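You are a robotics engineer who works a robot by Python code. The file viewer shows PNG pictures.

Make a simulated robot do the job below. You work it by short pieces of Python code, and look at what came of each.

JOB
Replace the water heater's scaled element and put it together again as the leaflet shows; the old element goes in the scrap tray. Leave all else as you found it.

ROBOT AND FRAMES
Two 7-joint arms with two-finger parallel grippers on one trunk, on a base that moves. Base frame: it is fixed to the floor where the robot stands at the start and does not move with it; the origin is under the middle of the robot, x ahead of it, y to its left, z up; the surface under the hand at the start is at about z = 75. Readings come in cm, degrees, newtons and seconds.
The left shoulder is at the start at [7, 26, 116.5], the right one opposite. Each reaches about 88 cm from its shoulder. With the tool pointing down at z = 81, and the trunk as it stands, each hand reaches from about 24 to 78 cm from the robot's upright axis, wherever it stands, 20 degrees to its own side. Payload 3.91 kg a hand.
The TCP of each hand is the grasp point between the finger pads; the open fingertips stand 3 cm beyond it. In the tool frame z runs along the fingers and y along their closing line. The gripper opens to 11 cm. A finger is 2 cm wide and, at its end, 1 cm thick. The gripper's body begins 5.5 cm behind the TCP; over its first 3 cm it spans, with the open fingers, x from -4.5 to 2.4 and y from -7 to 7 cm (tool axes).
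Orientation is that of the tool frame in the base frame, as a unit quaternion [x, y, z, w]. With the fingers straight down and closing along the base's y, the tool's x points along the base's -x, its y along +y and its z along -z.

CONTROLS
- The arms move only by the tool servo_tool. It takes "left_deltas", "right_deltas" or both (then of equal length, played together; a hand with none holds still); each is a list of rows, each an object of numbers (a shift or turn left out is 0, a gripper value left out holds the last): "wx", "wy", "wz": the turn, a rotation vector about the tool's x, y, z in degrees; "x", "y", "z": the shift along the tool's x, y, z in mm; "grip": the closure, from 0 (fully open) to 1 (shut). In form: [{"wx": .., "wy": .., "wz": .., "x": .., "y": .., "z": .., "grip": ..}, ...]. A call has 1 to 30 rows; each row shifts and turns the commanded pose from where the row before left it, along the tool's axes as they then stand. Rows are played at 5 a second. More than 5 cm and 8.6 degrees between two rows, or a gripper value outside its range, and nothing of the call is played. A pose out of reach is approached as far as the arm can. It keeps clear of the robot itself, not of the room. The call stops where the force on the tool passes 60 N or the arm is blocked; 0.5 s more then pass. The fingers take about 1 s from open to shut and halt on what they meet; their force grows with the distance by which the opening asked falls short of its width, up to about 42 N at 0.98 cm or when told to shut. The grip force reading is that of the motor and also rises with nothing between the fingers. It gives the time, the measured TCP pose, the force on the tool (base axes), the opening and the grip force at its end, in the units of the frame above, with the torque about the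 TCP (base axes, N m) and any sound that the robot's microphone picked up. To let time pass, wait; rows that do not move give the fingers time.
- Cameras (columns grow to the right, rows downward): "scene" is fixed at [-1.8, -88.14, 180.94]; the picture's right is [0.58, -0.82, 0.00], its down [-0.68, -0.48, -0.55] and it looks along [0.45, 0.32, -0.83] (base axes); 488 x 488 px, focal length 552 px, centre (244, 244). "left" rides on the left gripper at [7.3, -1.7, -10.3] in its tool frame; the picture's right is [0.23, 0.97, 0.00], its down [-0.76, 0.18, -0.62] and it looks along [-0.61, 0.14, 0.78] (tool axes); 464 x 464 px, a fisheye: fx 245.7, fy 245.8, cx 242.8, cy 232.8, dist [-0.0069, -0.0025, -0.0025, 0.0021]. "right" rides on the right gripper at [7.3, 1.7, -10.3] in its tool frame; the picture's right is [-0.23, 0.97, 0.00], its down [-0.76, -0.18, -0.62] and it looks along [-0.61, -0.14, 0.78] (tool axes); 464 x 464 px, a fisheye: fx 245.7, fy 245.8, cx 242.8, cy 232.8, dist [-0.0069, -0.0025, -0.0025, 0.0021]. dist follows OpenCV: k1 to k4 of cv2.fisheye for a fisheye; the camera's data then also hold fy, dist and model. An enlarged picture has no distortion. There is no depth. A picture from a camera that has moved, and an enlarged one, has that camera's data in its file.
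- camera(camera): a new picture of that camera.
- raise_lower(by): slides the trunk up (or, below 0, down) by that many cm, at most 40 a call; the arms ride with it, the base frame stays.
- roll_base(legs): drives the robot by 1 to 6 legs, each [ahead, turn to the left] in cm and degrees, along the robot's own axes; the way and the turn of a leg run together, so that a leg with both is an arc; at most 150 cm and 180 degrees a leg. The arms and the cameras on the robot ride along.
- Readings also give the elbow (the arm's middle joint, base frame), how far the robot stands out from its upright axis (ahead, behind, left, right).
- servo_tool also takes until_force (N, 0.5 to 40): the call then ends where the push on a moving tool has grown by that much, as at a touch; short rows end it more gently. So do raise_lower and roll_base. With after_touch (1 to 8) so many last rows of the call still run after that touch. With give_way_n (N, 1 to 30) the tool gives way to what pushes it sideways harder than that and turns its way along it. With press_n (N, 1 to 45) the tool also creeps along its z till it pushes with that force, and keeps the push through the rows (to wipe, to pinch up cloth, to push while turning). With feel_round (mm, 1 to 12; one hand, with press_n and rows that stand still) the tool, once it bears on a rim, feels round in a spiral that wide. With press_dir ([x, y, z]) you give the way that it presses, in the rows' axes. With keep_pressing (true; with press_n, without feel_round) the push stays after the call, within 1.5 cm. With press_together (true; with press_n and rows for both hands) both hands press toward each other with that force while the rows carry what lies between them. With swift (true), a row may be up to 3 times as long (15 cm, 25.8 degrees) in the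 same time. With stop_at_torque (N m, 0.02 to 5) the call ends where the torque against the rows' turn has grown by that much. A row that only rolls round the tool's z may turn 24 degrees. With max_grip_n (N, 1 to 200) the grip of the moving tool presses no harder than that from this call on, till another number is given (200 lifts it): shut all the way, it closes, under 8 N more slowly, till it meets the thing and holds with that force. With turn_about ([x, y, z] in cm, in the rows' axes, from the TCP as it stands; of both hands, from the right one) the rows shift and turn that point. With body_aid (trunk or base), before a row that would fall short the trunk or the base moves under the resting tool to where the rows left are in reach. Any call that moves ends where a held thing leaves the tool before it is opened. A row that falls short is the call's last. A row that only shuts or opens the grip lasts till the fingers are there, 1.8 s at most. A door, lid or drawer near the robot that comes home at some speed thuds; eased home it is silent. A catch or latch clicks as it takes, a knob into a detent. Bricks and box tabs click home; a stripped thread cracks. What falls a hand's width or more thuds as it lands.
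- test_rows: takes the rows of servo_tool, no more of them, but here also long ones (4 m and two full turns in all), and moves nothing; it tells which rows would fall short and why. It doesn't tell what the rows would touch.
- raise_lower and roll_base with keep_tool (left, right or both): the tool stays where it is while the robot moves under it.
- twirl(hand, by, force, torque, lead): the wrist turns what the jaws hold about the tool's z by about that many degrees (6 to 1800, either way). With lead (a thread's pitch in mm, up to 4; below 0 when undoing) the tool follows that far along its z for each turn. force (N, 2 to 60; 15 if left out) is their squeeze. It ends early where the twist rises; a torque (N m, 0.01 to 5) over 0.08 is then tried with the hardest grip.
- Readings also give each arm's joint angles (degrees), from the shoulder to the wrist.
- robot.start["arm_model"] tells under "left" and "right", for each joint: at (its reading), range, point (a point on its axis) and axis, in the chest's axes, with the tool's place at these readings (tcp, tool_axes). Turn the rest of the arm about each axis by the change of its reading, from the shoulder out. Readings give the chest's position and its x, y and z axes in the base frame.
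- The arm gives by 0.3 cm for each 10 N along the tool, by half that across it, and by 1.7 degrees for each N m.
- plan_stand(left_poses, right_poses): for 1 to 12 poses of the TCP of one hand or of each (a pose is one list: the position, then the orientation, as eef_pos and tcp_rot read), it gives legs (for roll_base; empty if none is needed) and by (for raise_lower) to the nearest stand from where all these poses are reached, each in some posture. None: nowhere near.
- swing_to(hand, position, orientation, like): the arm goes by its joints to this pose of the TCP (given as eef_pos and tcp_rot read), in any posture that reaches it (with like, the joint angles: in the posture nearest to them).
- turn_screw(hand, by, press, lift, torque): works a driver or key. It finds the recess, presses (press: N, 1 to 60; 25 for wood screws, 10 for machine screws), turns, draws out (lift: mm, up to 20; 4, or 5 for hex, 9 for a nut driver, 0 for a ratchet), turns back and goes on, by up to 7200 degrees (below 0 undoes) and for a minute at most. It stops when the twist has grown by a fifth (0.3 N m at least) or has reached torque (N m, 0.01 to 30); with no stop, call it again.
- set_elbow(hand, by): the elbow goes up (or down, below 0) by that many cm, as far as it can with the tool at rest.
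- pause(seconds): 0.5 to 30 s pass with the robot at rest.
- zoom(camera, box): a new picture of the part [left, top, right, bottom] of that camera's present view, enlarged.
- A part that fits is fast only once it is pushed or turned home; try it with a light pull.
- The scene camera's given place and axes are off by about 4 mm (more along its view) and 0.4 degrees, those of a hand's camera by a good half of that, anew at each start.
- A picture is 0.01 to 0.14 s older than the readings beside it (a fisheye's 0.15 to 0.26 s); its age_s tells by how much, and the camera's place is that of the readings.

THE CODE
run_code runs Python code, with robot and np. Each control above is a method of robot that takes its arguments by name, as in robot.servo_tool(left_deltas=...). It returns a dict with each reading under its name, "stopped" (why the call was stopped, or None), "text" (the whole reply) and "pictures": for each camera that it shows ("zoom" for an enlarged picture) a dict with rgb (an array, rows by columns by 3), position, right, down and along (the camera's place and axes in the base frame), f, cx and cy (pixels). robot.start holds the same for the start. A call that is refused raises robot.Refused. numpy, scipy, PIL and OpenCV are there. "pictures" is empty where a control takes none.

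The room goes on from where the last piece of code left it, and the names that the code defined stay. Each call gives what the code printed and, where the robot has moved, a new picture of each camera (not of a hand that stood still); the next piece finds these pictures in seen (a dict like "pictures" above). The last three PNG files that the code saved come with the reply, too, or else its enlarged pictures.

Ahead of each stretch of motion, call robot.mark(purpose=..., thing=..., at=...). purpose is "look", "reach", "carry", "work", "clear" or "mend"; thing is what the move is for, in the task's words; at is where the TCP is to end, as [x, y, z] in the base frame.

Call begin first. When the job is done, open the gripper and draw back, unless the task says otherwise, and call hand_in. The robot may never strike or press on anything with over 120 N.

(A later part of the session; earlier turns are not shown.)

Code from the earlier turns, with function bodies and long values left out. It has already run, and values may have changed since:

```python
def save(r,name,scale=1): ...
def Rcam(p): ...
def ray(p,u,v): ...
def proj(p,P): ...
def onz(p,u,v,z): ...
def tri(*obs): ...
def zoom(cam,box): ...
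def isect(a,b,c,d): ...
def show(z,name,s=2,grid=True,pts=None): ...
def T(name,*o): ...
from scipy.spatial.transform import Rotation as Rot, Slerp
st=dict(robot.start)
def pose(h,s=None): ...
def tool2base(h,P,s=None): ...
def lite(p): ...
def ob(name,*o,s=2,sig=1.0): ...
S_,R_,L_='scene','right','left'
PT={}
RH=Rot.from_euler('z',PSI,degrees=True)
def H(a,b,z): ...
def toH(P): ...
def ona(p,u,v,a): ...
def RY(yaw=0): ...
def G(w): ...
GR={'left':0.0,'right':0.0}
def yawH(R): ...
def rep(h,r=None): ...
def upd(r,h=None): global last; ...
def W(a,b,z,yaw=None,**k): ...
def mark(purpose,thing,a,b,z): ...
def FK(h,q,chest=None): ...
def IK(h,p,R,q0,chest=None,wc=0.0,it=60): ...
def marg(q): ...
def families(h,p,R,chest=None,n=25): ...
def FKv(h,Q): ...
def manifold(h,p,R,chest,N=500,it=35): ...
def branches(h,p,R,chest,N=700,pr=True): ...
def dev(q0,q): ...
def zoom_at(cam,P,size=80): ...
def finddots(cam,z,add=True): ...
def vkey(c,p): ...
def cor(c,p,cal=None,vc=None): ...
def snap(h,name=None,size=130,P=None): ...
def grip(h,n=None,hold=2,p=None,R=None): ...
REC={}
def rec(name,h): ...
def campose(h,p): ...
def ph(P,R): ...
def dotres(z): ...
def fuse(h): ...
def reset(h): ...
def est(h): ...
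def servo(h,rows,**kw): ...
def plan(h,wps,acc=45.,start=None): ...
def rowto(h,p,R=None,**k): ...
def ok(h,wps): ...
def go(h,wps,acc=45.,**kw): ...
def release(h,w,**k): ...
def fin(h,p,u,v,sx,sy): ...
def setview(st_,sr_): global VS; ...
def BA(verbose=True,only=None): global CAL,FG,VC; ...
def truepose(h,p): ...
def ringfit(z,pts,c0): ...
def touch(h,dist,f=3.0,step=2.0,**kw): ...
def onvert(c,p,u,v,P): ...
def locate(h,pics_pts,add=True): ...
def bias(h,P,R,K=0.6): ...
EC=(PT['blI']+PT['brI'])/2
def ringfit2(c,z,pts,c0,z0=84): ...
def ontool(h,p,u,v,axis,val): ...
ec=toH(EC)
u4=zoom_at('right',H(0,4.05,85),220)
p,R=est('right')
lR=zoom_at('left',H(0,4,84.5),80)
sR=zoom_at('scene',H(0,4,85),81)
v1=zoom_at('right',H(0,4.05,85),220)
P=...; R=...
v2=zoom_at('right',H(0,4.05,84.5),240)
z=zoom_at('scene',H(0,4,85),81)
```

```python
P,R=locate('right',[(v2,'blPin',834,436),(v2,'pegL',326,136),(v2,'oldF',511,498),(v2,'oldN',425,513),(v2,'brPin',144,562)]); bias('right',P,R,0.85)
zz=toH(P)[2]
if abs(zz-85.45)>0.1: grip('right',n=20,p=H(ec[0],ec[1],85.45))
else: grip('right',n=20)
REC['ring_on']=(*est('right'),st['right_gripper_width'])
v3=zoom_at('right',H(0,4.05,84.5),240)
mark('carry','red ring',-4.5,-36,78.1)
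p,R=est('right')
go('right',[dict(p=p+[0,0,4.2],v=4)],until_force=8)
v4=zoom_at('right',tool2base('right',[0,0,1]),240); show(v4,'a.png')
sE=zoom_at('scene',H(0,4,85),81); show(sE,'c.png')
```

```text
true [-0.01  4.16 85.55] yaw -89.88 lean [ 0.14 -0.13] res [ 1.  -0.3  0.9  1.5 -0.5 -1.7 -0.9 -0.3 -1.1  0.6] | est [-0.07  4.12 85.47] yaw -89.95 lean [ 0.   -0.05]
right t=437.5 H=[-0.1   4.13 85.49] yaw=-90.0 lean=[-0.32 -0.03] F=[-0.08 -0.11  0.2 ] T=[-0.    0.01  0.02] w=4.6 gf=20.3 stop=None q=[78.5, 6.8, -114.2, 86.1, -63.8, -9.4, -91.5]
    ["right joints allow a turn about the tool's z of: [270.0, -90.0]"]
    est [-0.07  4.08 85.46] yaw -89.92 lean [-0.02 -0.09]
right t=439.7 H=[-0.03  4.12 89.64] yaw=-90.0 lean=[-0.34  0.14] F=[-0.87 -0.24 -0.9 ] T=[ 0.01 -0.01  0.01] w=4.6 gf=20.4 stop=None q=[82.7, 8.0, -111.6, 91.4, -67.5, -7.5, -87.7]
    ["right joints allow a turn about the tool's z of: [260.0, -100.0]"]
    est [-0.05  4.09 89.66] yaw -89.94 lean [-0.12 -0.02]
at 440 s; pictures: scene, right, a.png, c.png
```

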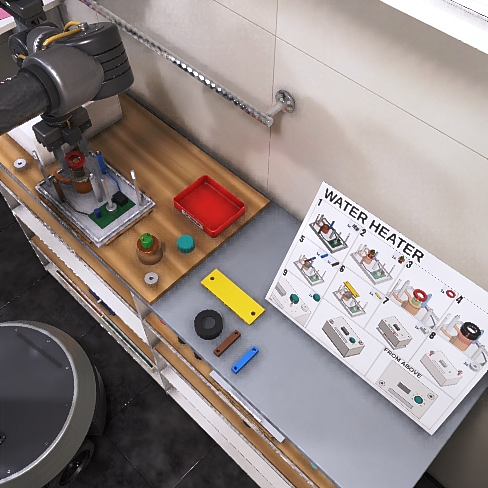

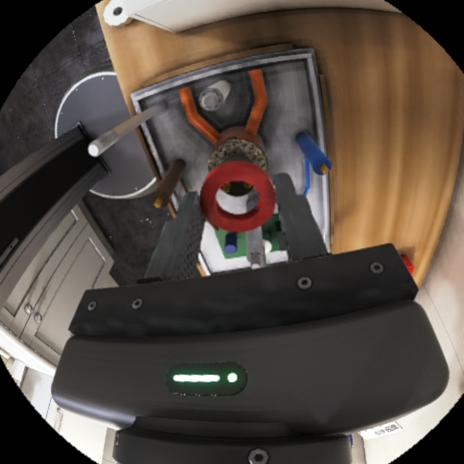

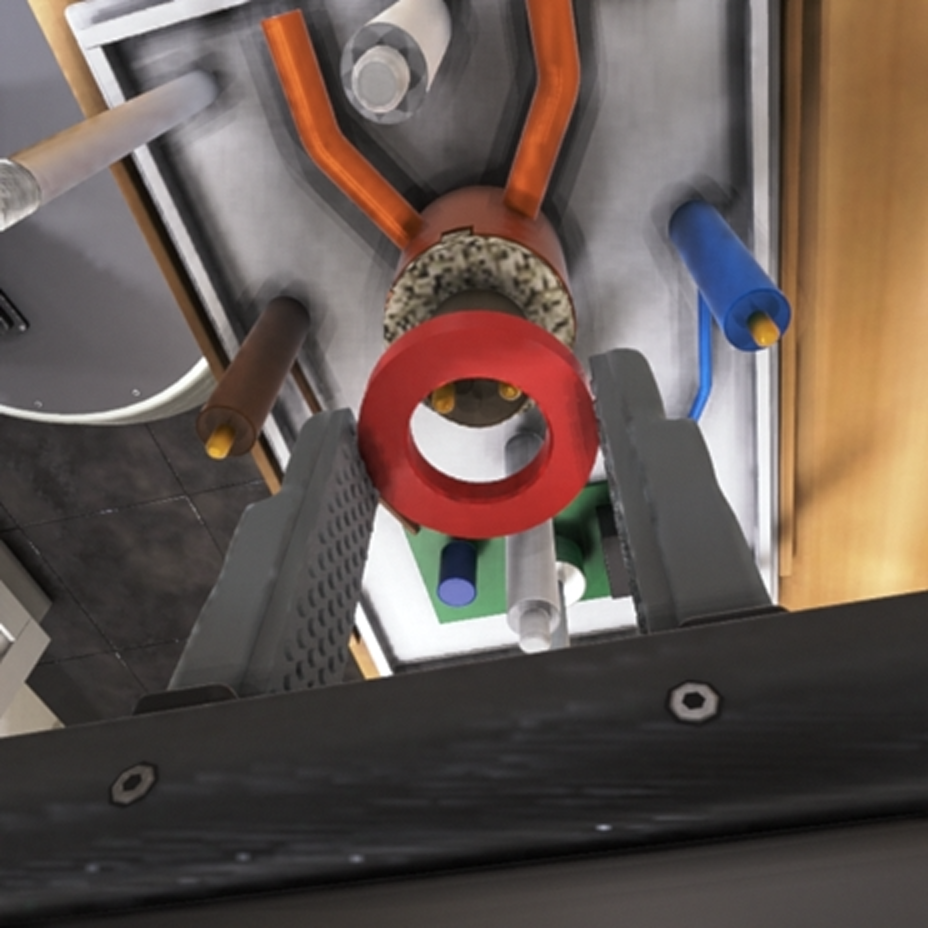

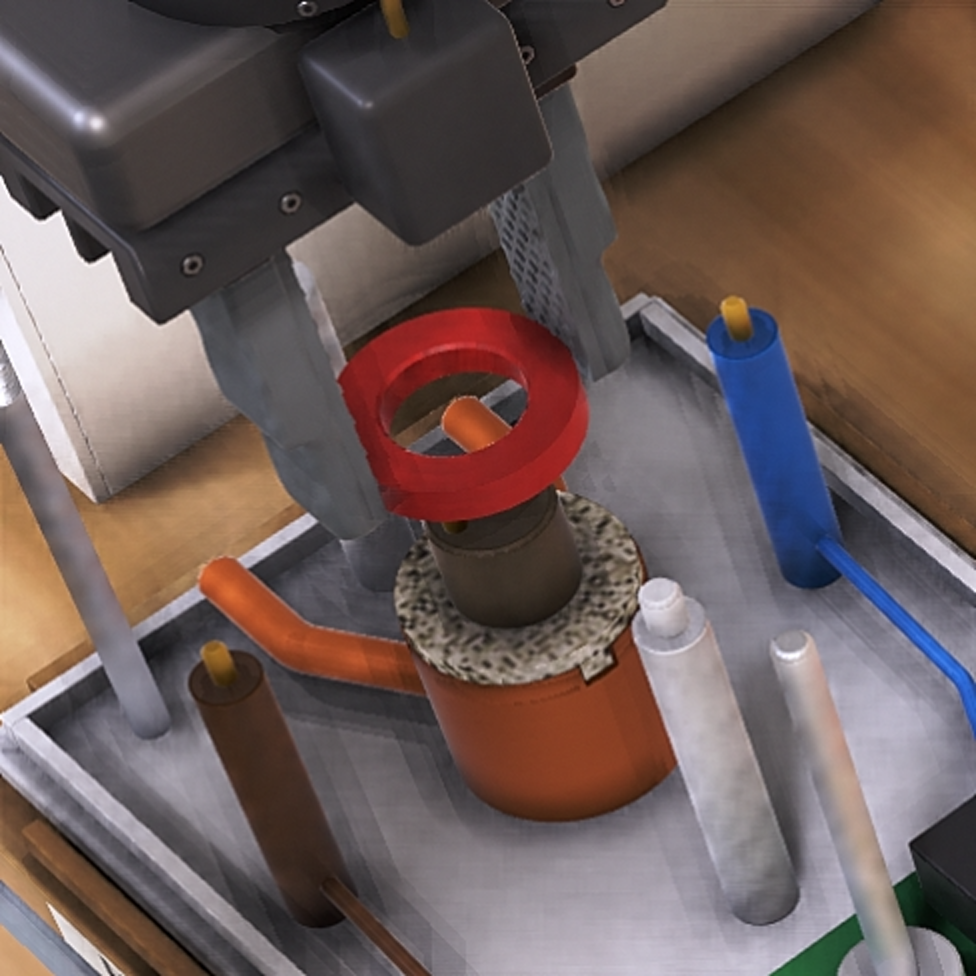

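```python
p,R=est('right')
go('right',[dict(p=p+[0,0,5.8],v=14,r=2.5),W(-4.5,-36.3,95,-90,r=9),W(-4.5,-36.3,79.0)])
touch('right',1.8,2.5)
REC['ring_off']=(*est('right'),4.6)
mark('clear','red ring',-4.5,-36.3,90)
release('right',5.8)
rgOff=snap('right','b.png',220)
mark('reach','old element',ec[0],ec[1],85.9)
go('right',[W(-4.5,-36.3,95,v=20,r=9),W(ec[0],ec[1],95.5,-90,w=4.2,r=2.5),W(ec[0],ec[1],89.5,v=10)])
w1=zoom_at('right',H(0,4.05,85),220); show(cor(R_,w1),'a.png',pts=[PT[n] for n in ('pegL','pegR','oldF','oldN','blPin','brPin')])
```

```text
right t=443.7 H=[ -4.53 -36.49  78.91] yaw=-90.0 lean=[-0.01  0.16] F=[ 0.76  0.32 -1.2 ] T=[-0.    0.01  0.01] w=4.6 gf=20.5 stop=None q=[70.5, 61.0, -122.5, 97.7, -41.3, -15.0, -138.2]
    ["right joints allow a turn about the tool's z of: [320.0, -40.0]"]
    est [ -4.51 -36.36  78.97] yaw -90.00 lean [-0.    0.05]
right t=445.3 H=[ -4.57 -36.31  78.07] yaw=-90.0 lean=[-0.17  0.15] F=[-0.12 -0.53  1.5 ] T=[-0.03  0.05  0.01] w=4.6 gf=20.3 stop=stopped in row 6 (right hand): the force on the tool changed by as much as was asked; the commanded pose now lies on the row's line, as far along as the tool got q=[69.4, 60.3, -122.4, 96.5, -40.5, -14.8, -138.5]
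    ["right joints allow a turn about the tool's z of: [320.0, -40.0]", "stopped in row 6 (right hand): the force on the tool changed by as much as was asked; the commanded pose now lies on the row's line, as far along as the tool got"]
    est [ -4.57 -36.31  78.07] yaw -89.98 lean [-0.17  0.15]
    est [ -4.53 -36.34  78.07] yaw -89.99 lean [-0.06  0.08]
right t=446.1 H=[ -4.56 -36.32  78.05] yaw=-90.0 lean=[-0.17  0.15] F=[ 0.53 -0.12  0.9 ] T=[ 0.01 -0.02 -0.03] w=5.8 gf=0.1 stop=None q=[69.4, 60.3, -122.4, 96.4, -40.4, -14.8, -138.6]
    ["right joints allow a turn about the tool's z of: [320.0, -40.0]"]
    est [ -4.54 -36.34  78.06] yaw -89.99 lean [-0.09  0.1 ]
right t=450.2 H=[-0.    3.97 89.59] yaw=-90.1 lean=[0.22 0.26] F=[-0.98  1.06 -0.4 ] T=[-0.01 -0.03  0.  ] w=4.17 gf=0.1 stop=None q=[84.8, 7.6, -114.9, 92.8, -64.5, -6.5, -86.0]
    ["right joints allow a turn about the tool's z of: [260.0, -100.0]"]
    est [-0.04  4.03 89.53] yaw -90.02 lean [0.07 0.08]
at 450 s; pictures: scene, right, b.png, a.png
```

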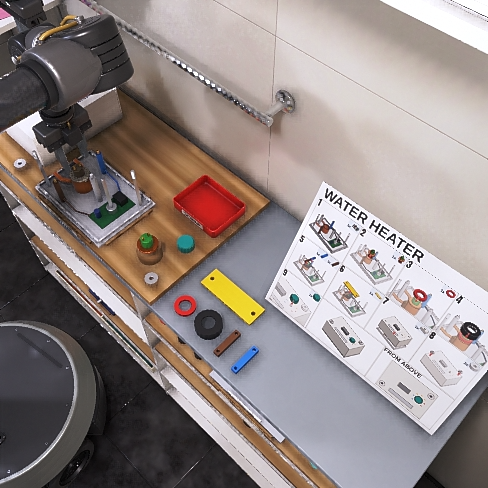

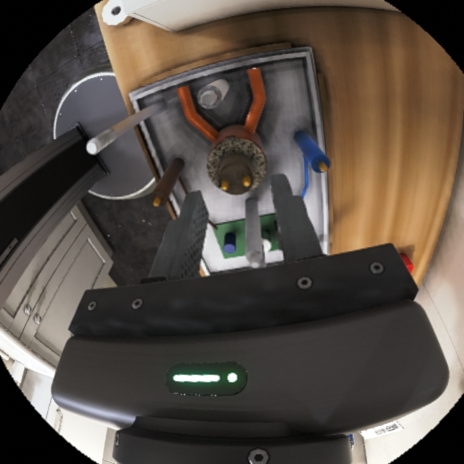

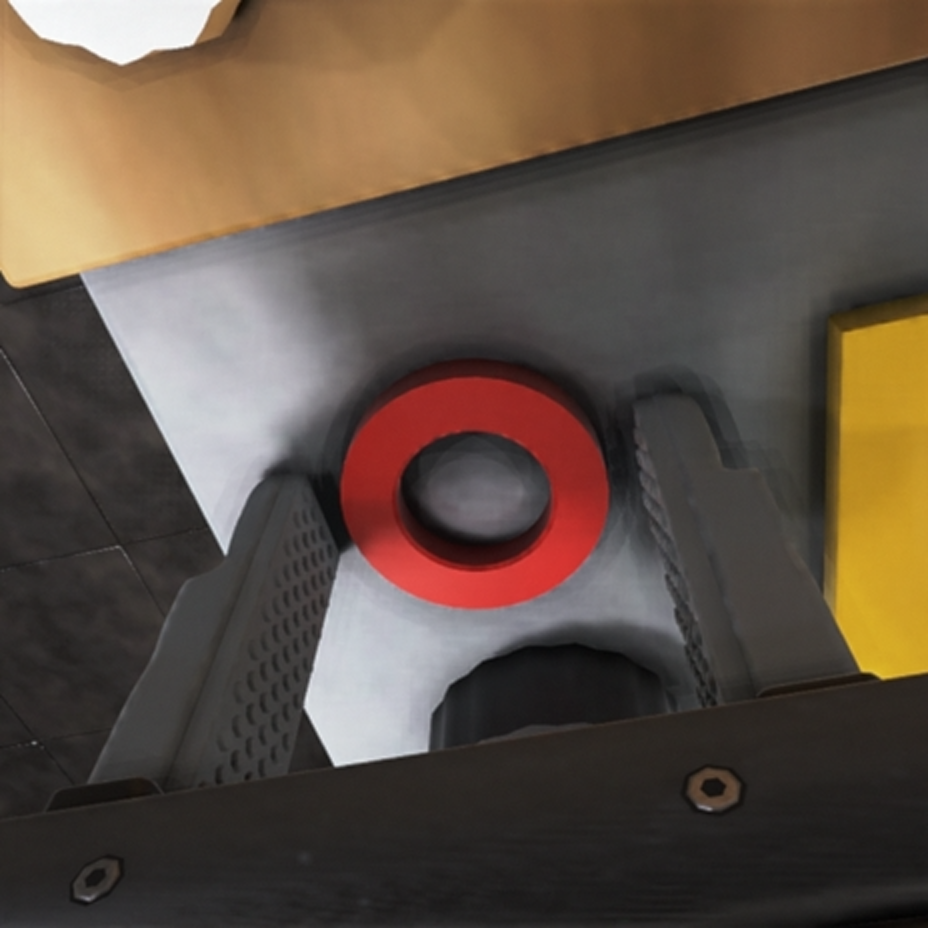

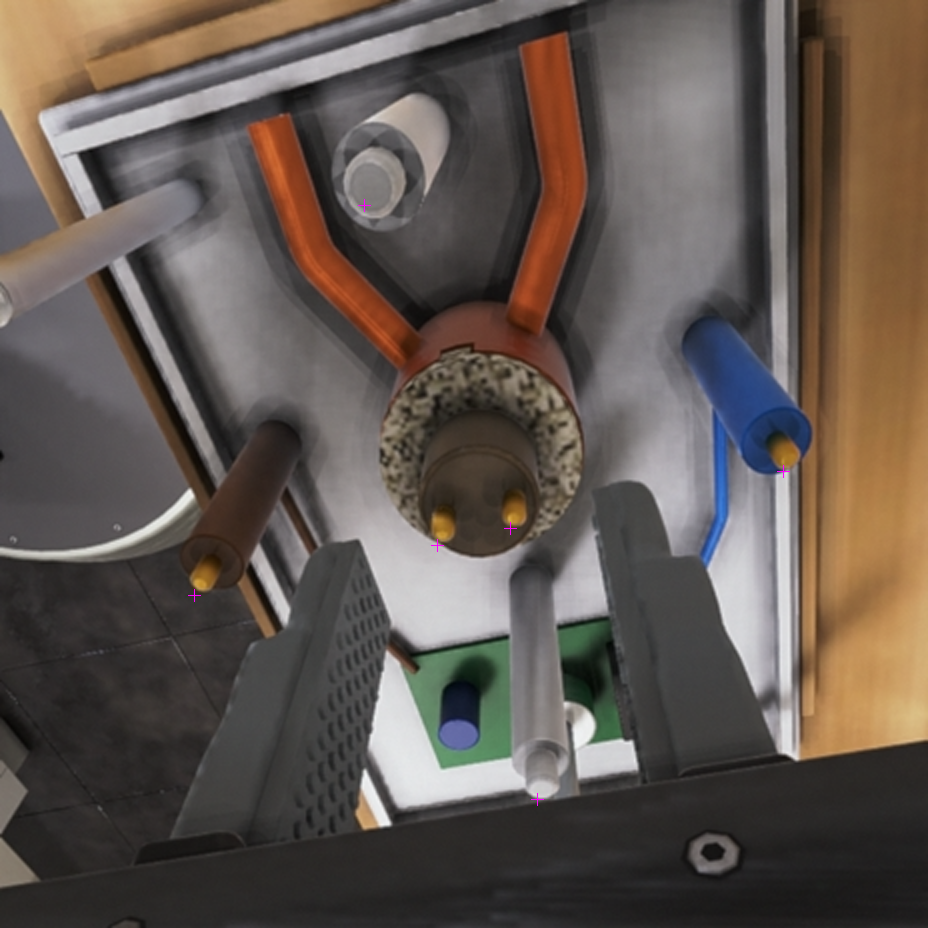

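```python
P,R=locate('right',[(w1,'blPin',787,459),(w1,'pegL',371,186),(w1,'oldF',514,517),(w1,'oldN',441,533),(w1,'brPin',201,583),(w1,'pegR',543,787)]); bias('right',P,R,0.85)
go('right',[W(ec[0],ec[1],87.5,-90,v=8,r=1),W(ec[0],ec[1],85.9,v=4)])
grip('right',n=200)
REC['elem_on']=(*est('right'),st['right_gripper_width'])
w2=zoom_at('right',H(0,4.05,84.5),240); show(cor(R_,w2),'a.png',pts=[PT[n] for n in ('pegL','pegR','oldF','oldN','blPin','brPin')])
w2z=zoom_at('right',H(0,4.05,83.5),110); show(w2z,'b.png')
assert np.linalg.norm(st['right_contact_force'])<6
mark('work','old element',ec[0],ec[1],91)
p,R=est('right')
go('right',[dict(p=p+[0,0,1.2],v=2,r=0),dict(p=p+[0,0,5.5],v=5)])
sE2=zoom_at('scene',H(0,4,85),81); show(sE2,'c.png')
```

```text
true [ 0.06  3.93 89.72] yaw -90.06 lean [0.4  0.18] res [ 0.6 -0.4 -0.1  1.   0.6 -0.8  0.3 -0.2 -1.   0.2 -1.   0.7] | est [-0.04  4.03 89.53] yaw -90.02 lean [0.07 0.08]
right t=451.5 H=[-0.2   4.03 85.93] yaw=-90.0 lean=[-0.24 -0.1 ] F=[-0.23 -0.44 -0.1 ] T=[-0.03  0.04 -0.04] w=4.17 gf=0.1 stop=None q=[80.7, 6.2, -116.9, 87.7, -61.9, -8.0, -89.1]
    ["right joints allow a turn about the tool's z of: [270.0, -90.0]"]
    est [-0.1   4.05 85.91] yaw -89.99 lean [-0.07 -0.03]
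right t=452.7 H=[-0.16  4.04 85.9 ] yaw=-90.0 lean=[-0.16 -0.01] F=[ 0.59 -0.51  1.  ] T=[-0.01 -0.06  0.  ] w=2.45 gf=41.9 stop=None q=[80.7, 6.2, -116.9, 87.6, -61.9, -8.0, -89.2]
    ["right joints allow a turn about the tool's z of: [270.0, -90.0]"]
    est [-0.12  4.05 85.91] yaw -89.99 lean [-0.1  -0.03]
right t=454.8 H=[-0.07  4.2  91.5 ] yaw=-90.0 lean=[-0.24 -0.1 ] F=[ 0.08 -0.49 -1.  ] T=[-0.02 -0.03 -0.01] w=2.45 gf=42.1 stop=None q=[86.4, 7.7, -113.5, 94.1, -66.4, -5.1, -84.8]
    ["right joints allow a turn about the tool's z of: [260.0, -100.0]"]
    est [-0.1   4.09 91.44] yaw -89.99 lean [-0.14 -0.05]
at 455 s; pictures: scene, right, a.png, b.png, c.png
```

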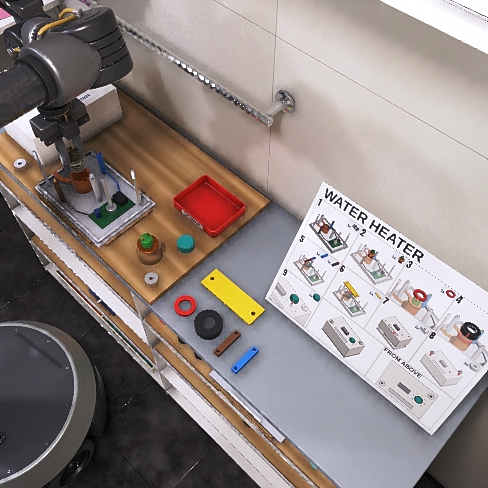

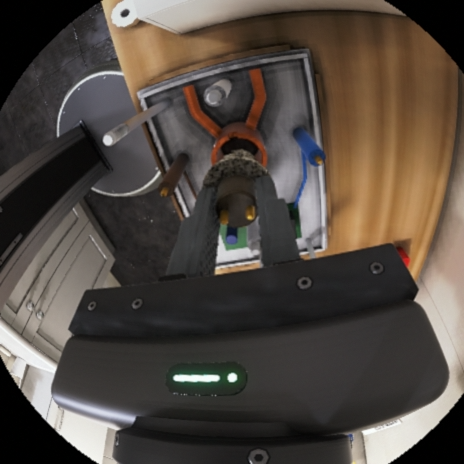

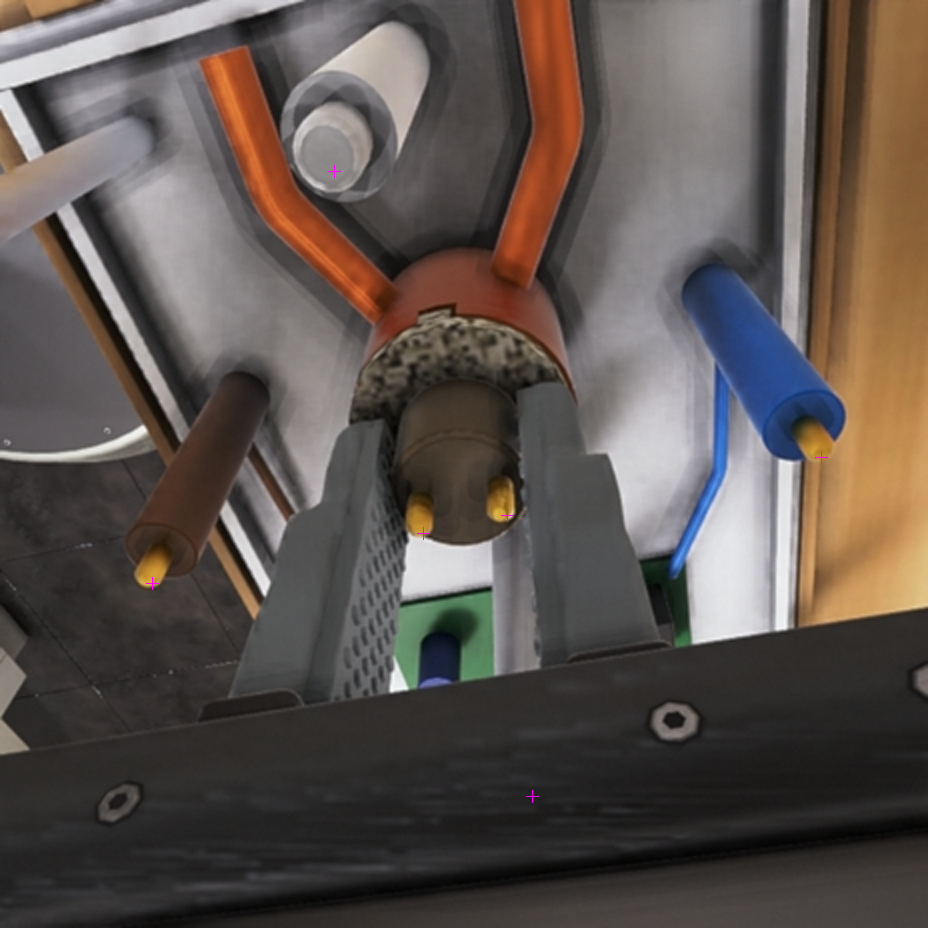

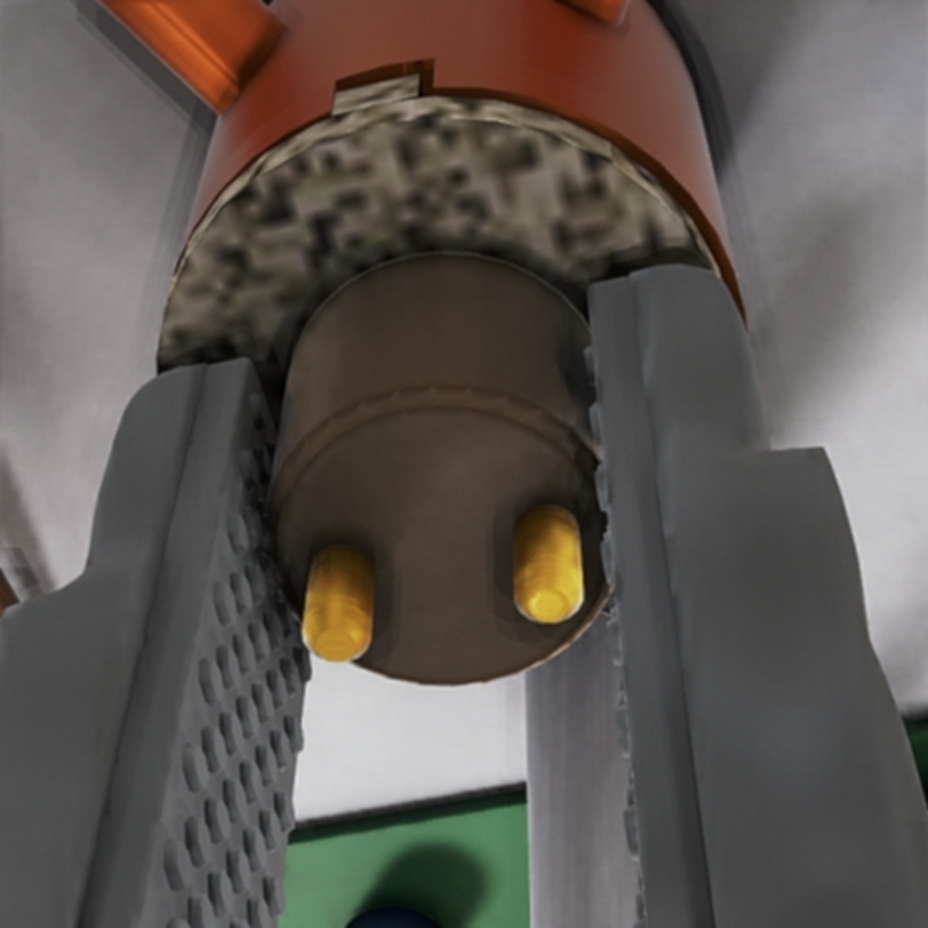

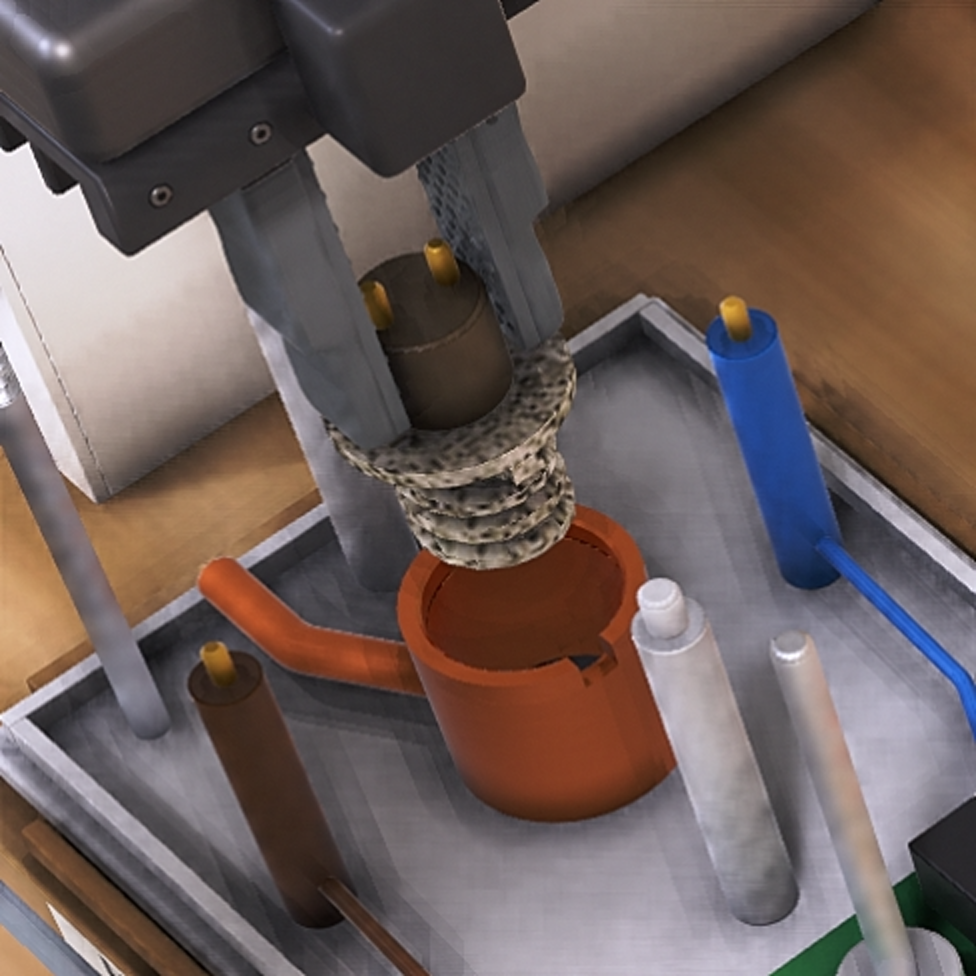

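```python
P,R=locate('right',[(w2,'blPin',819,447),(w2,'pegL',327,152),(w2,'brPin',148,576)]); REC['elem_on_true']=(P,R)
print('coil bottom',ringfit2(S_,sE2,[(422,540),(450,562),(490,569),(535,560),(568,532)],EC,84))
print('tank bore',ringfit2(S_,sE2,[(420,610),(440,650),(490,671),(550,666),(625,610),(620,560),(590,525),(432,575)],EC,82))
def lean(R,deg): return Rot.from_rotvec(RH.apply([0,-1,0])*np.radians(deg))*R
print(ph(H(0,0,0),lean(RY(-90),7)))
mark('carry','old element',15,-22.7,84.8)
p,R=est('right')
go('right',[dict(p=p+[0,0,8],v=14,r=2.5),W(6,-21,99.3,-90,r=4),W(8,-22.5,91.5,r=3),dict(p=H(15,-22.7,90),R=lean(RY(-90),7),r=2.5),dict(p=H(15,-22.7,86.0),v=10)])
R_t=est('right')[1]; d=R_t.inv().apply([0,0,-2.0])
servo('right',[dict(x=d[0],y=d[1],z=d[2])]*14,until_force=2.5)
z=snap('right','a.png',260); z=zoom_at('scene',H(16,-22.7,80),100); show(z,'b.png')
```

```text
true [-0.11  4.01 85.96] yaw -90.18 lean [ 0.05 -0.15] res [ 0.3 -0.2  0.3  0.7 -0.5 -0.4] | est [-0.1   4.09 91.44] yaw -89.99 lean [-0.14 -0.05]
coil bottom (array([84.22,  1.42]), array([-0.01, -0.09, -0.07,  0.05,  0.12]))
tank bore (array([81.93,  2.  ]), array([-0.01, -0.03, -0.03, -0.01,  0.09, -0.03,  0.08, -0.06]))
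[0. 0. 0.] yaw -90.00 lean [ 6.98 -0.  ]
right t=458.4 H=[ 14.87 -22.77  85.71] yaw=-89.9 lean=[ 6.9  -0.01] F=[-0.94  0.15 -0.6 ] T=[-0.    0.01  0.02] w=2.45 gf=41.8 stop=None q=[85.2, 35.6, -123.9, 77.4, -49.1, -1.9, -126.6]
    ["right joints allow a turn about the tool's z of: [330.0, -50.0]"]
    est [ 14.96 -22.72  85.91] yaw -89.98 lean [ 6.96 -0.01]
right t=460.0 H=[ 15.04 -22.74  85.07] yaw=-90.0 lean=[ 6.73 -0.03] F=[-0.39 -0.06  0.1 ] T=[-0.04  0.03  0.  ] w=2.45 gf=42.0 stop=stopped in row 6 (right hand): the force on the tool changed by as much as was asked; the commanded pose now lies on the row's line, as far along as the tool got q=[84.3, 34.9, -124.0, 76.0, -48.5, -1.5, -127.0]
    ["right joints allow a turn about the tool's z of: [320.0, -50.0]", "stopped in row 6 (right hand): the force on the tool changed by as much as was asked; the commanded pose now lies on the row's line, as far along as the tool got"]
    est [ 15.04 -22.74  85.07] yaw -90.00 lean [ 6.73 -0.03]
at 460 s; pictures: scene, right, a.png, b.png
```

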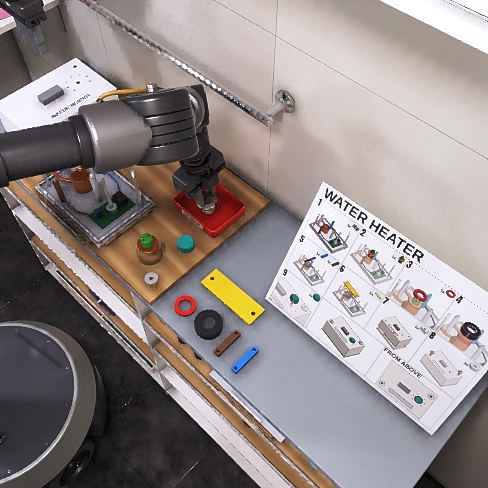

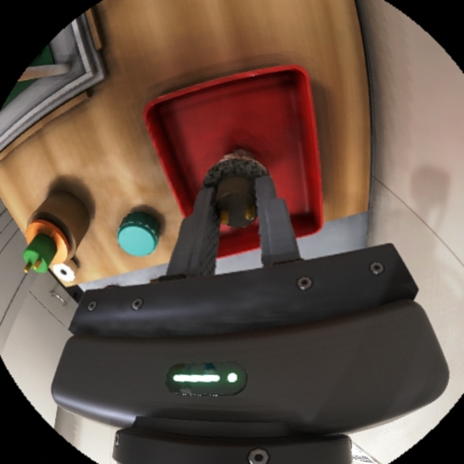

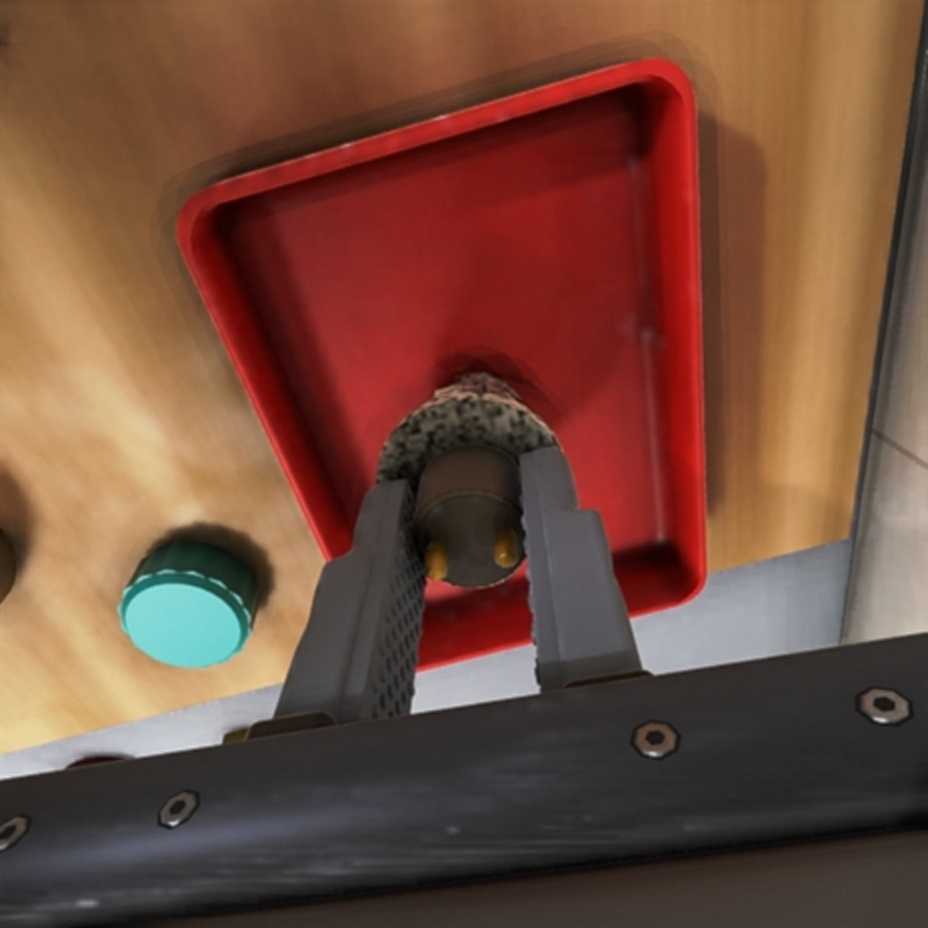

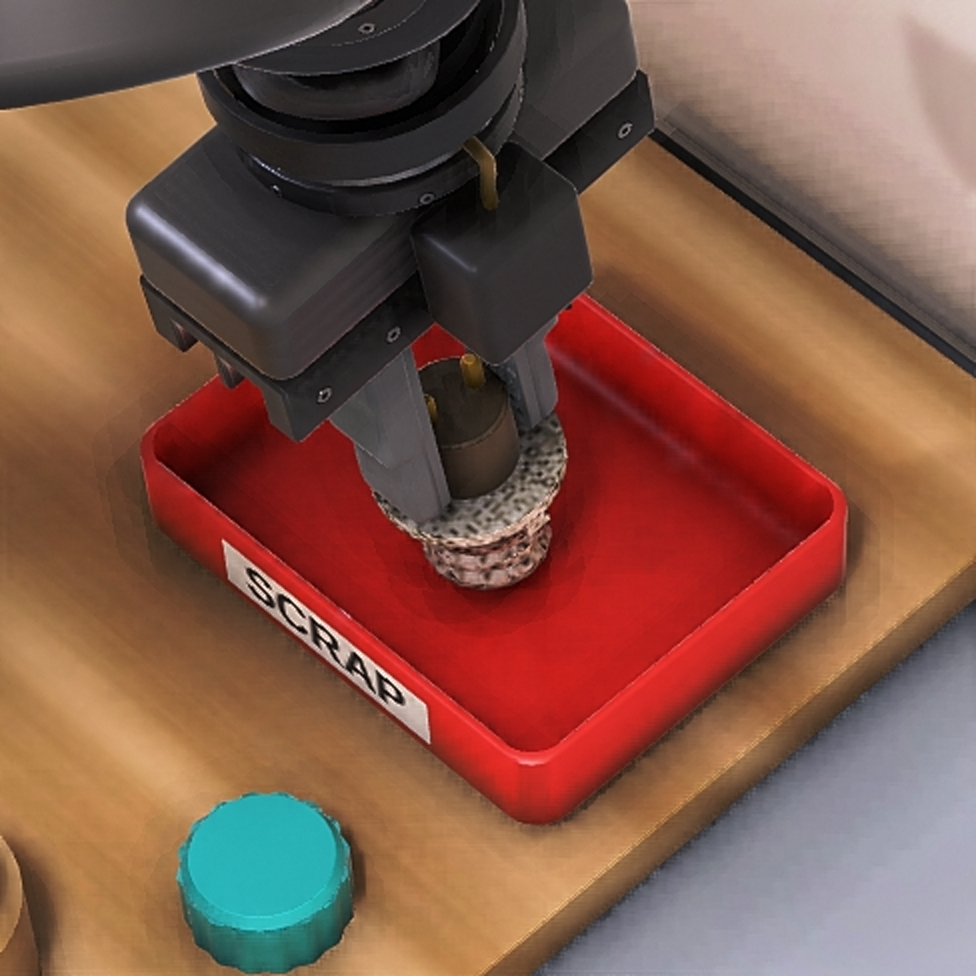

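```python
mark('clear','old element',13.5,-22.7,90.5)
servo('right',[{'grip':G(3.4)},{'grip':G(4.4)},{'grip':G(5.6)}])
ne=toH((PT['pinN']+PT['pinF'])/2); print(ne)
mark('reach','new element',ne[0],ne[1],85.2)
go('right',[dict(p=H(14.4,-22.7,91),v=12,r=2),W(ne[0],ne[1],91.5,-90,w=4.2,r=2),W(ne[0],ne[1],88.8,v=8)])
x1=zoom_at('right',H(ne[0],ne[1],83.5),110); show(cor(R_,x1),'a.png',pts=[PT['pinN'],PT['pinF']])
z=zoom_at('scene',H(16,-22.7,80),100); show(z,'b.png')
```

```text
right t=461.8 H=[ 14.98 -22.7   85.35] yaw=-90.0 lean=[ 6.73 -0.03] F=[-0.07 -0.21  0.8 ] T=[-0.02 -0.    0.01] w=5.56 gf=0.0 stop=None q=[84.4, 35.0, -123.9, 76.1, -48.6, -1.6, -127.0]
    ["right joints allow a turn about the tool's z of: [320.0, -50.0]"]
    est [ 15.01 -22.72  85.22] yaw -90.00 lean [ 6.73 -0.03]
[ -1.61 -21.96  84.59]
right t=464.5 H=[ -1.67 -22.06  88.69] yaw=-90.1 lean=[ 0.17 -0.15] F=[ 0.26  0.24 -0.7 ] T=[ 0.01 -0.02  0.  ] w=4.22 gf=0.1 stop=None q=[86.4, 45.1, -123.6, 112.2, -56.7, -15.5, -107.7]
    ["right joints allow a turn about the tool's z of: [280.0, -70.0]"]
    est [ -1.63 -22.    88.76] yaw -90.06 lean [ 0.07 -0.06]
at 465 s; pictures: scene, right, a.png, b.png
```

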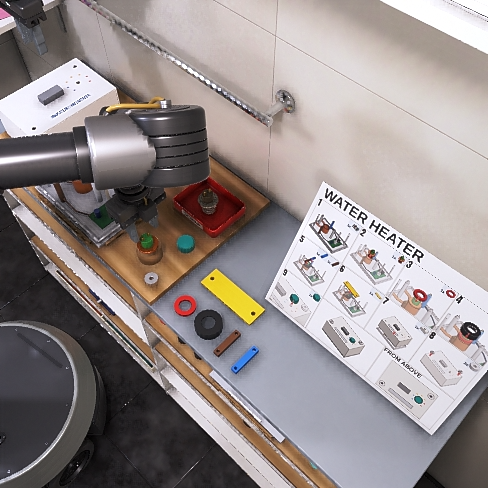

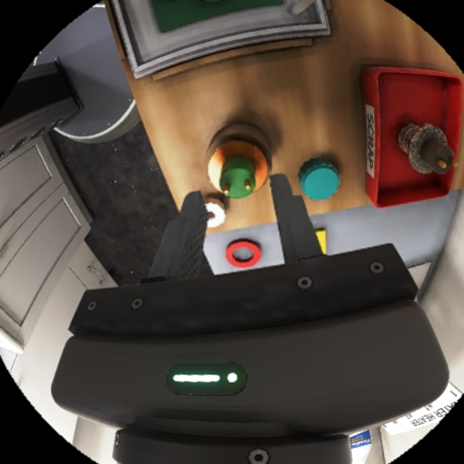

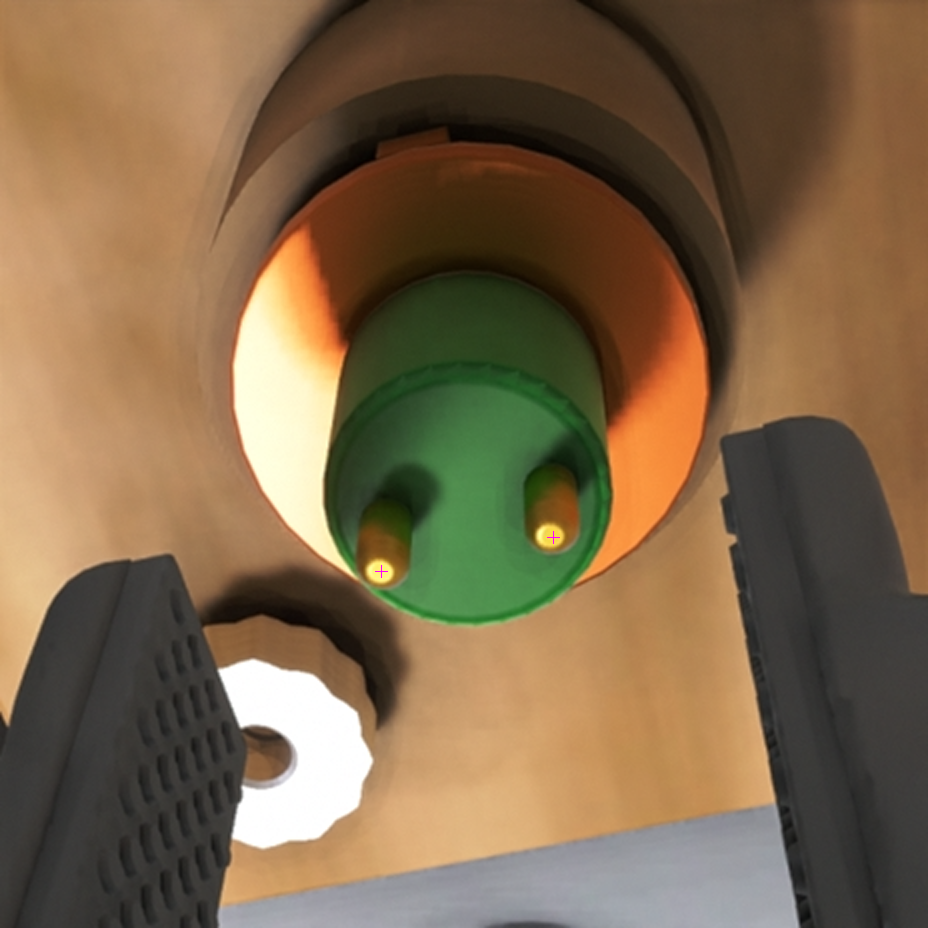

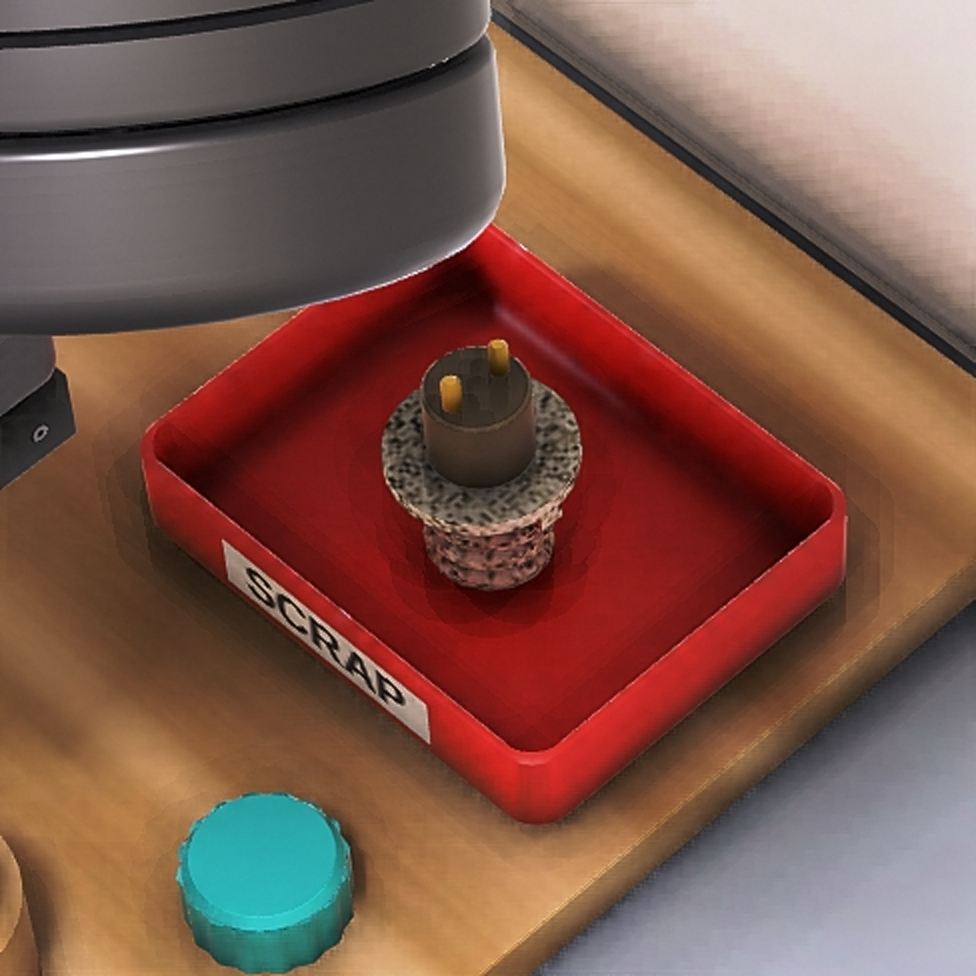

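```python
P,R=locate('right',[(x1,'pinN',380,571),(x1,'pinF',549,536)]); bias('right',P,R,0.6)
go('right',[W(ne[0],ne[1],86.8,-90,v=8,r=1),W(ne[0],ne[1],85.12,v=4)])
grip('right',n=200)
REC['new_off']=(*est('right'),st['right_gripper_width'])
mark('carry','new element',ec[0],ec[1],86)
p,R=est('right')
go('right',[dict(p=p+[0,0,5],v=5,r=0.5),dict(p=np.r_[p[:2],99.5],v=16,r=3),W(ec[0],ec[1],99.5,-90,r=2),W(ec[0],ec[1],91.2,v=10)])
def fixzoom(h,box): return zoom(h,box)
x2=zoom('right',[180,140,290,250]); show(x2,'b.png')
x3=zoom_at('right',H(0,4.05,85.5),240); show(cor(R_,x3),'a.png',pts=[PT[n] for n in ('pegL','pegR','blPin','brPin')])
sE3=zoom_at('scene',H(0,4,85),81); show(sE3,'c.png')
```

```text
true [ -1.52 -21.82  88.7 ] yaw -90.15 lean [0.26 0.02] res [-0.7 -0.2  0.7  0.2] | est [ -1.63 -22.    88.76] yaw -90.06 lean [ 0.07 -0.06]
right t=465.8 H=[ -1.67 -21.99  85.  ] yaw=-90.1 lean=[0.16 0.01] F=[-0.44  0.23  0.  ] T=[-0.01 -0.   -0.01] w=4.22 gf=0.1 stop=None q=[81.5, 44.0, -123.9, 107.6, -53.0, -17.3, -111.1]
    ["right joints allow a turn about the tool's z of: [290.0, -60.0]"]
    est [ -1.63 -21.97  85.08] yaw -90.04 lean [0.05 0.  ]
right t=467.2 H=[ -1.64 -21.96  84.97] yaw=-90.1 lean=[0.07 0.09] F=[0.18 0.13 0.1 ] T=[0.01 0.01 0.03] w=2.49 gf=41.4 stop=None q=[81.5, 43.9, -123.9, 107.4, -52.9, -17.2, -111.2]
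    ["right joints allow a turn about the tool's z of: [290.0, -60.0]"]
    est [ -1.63 -21.97  85.05] yaw -90.08 lean [0.06 0.03]
right t=471.7 H=[-0.14  4.04 91.21] yaw=-90.1 lean=[0.32 0.03] F=[ 0.28  0.15 -0.5 ] T=[ 0.    0.   -0.03] w=2.49 gf=41.7 stop=None q=[87.0, 6.9, -116.8, 94.2, -63.1, -5.1, -83.9]
    ["right joints allow a turn about the tool's z of: [260.0, -100.0]"]
    est [-0.08  4.05 91.2 ] yaw -90.02 lean [0.1  0.01]
at 472 s; pictures: scene, right, b.png, a.png, c.png
```

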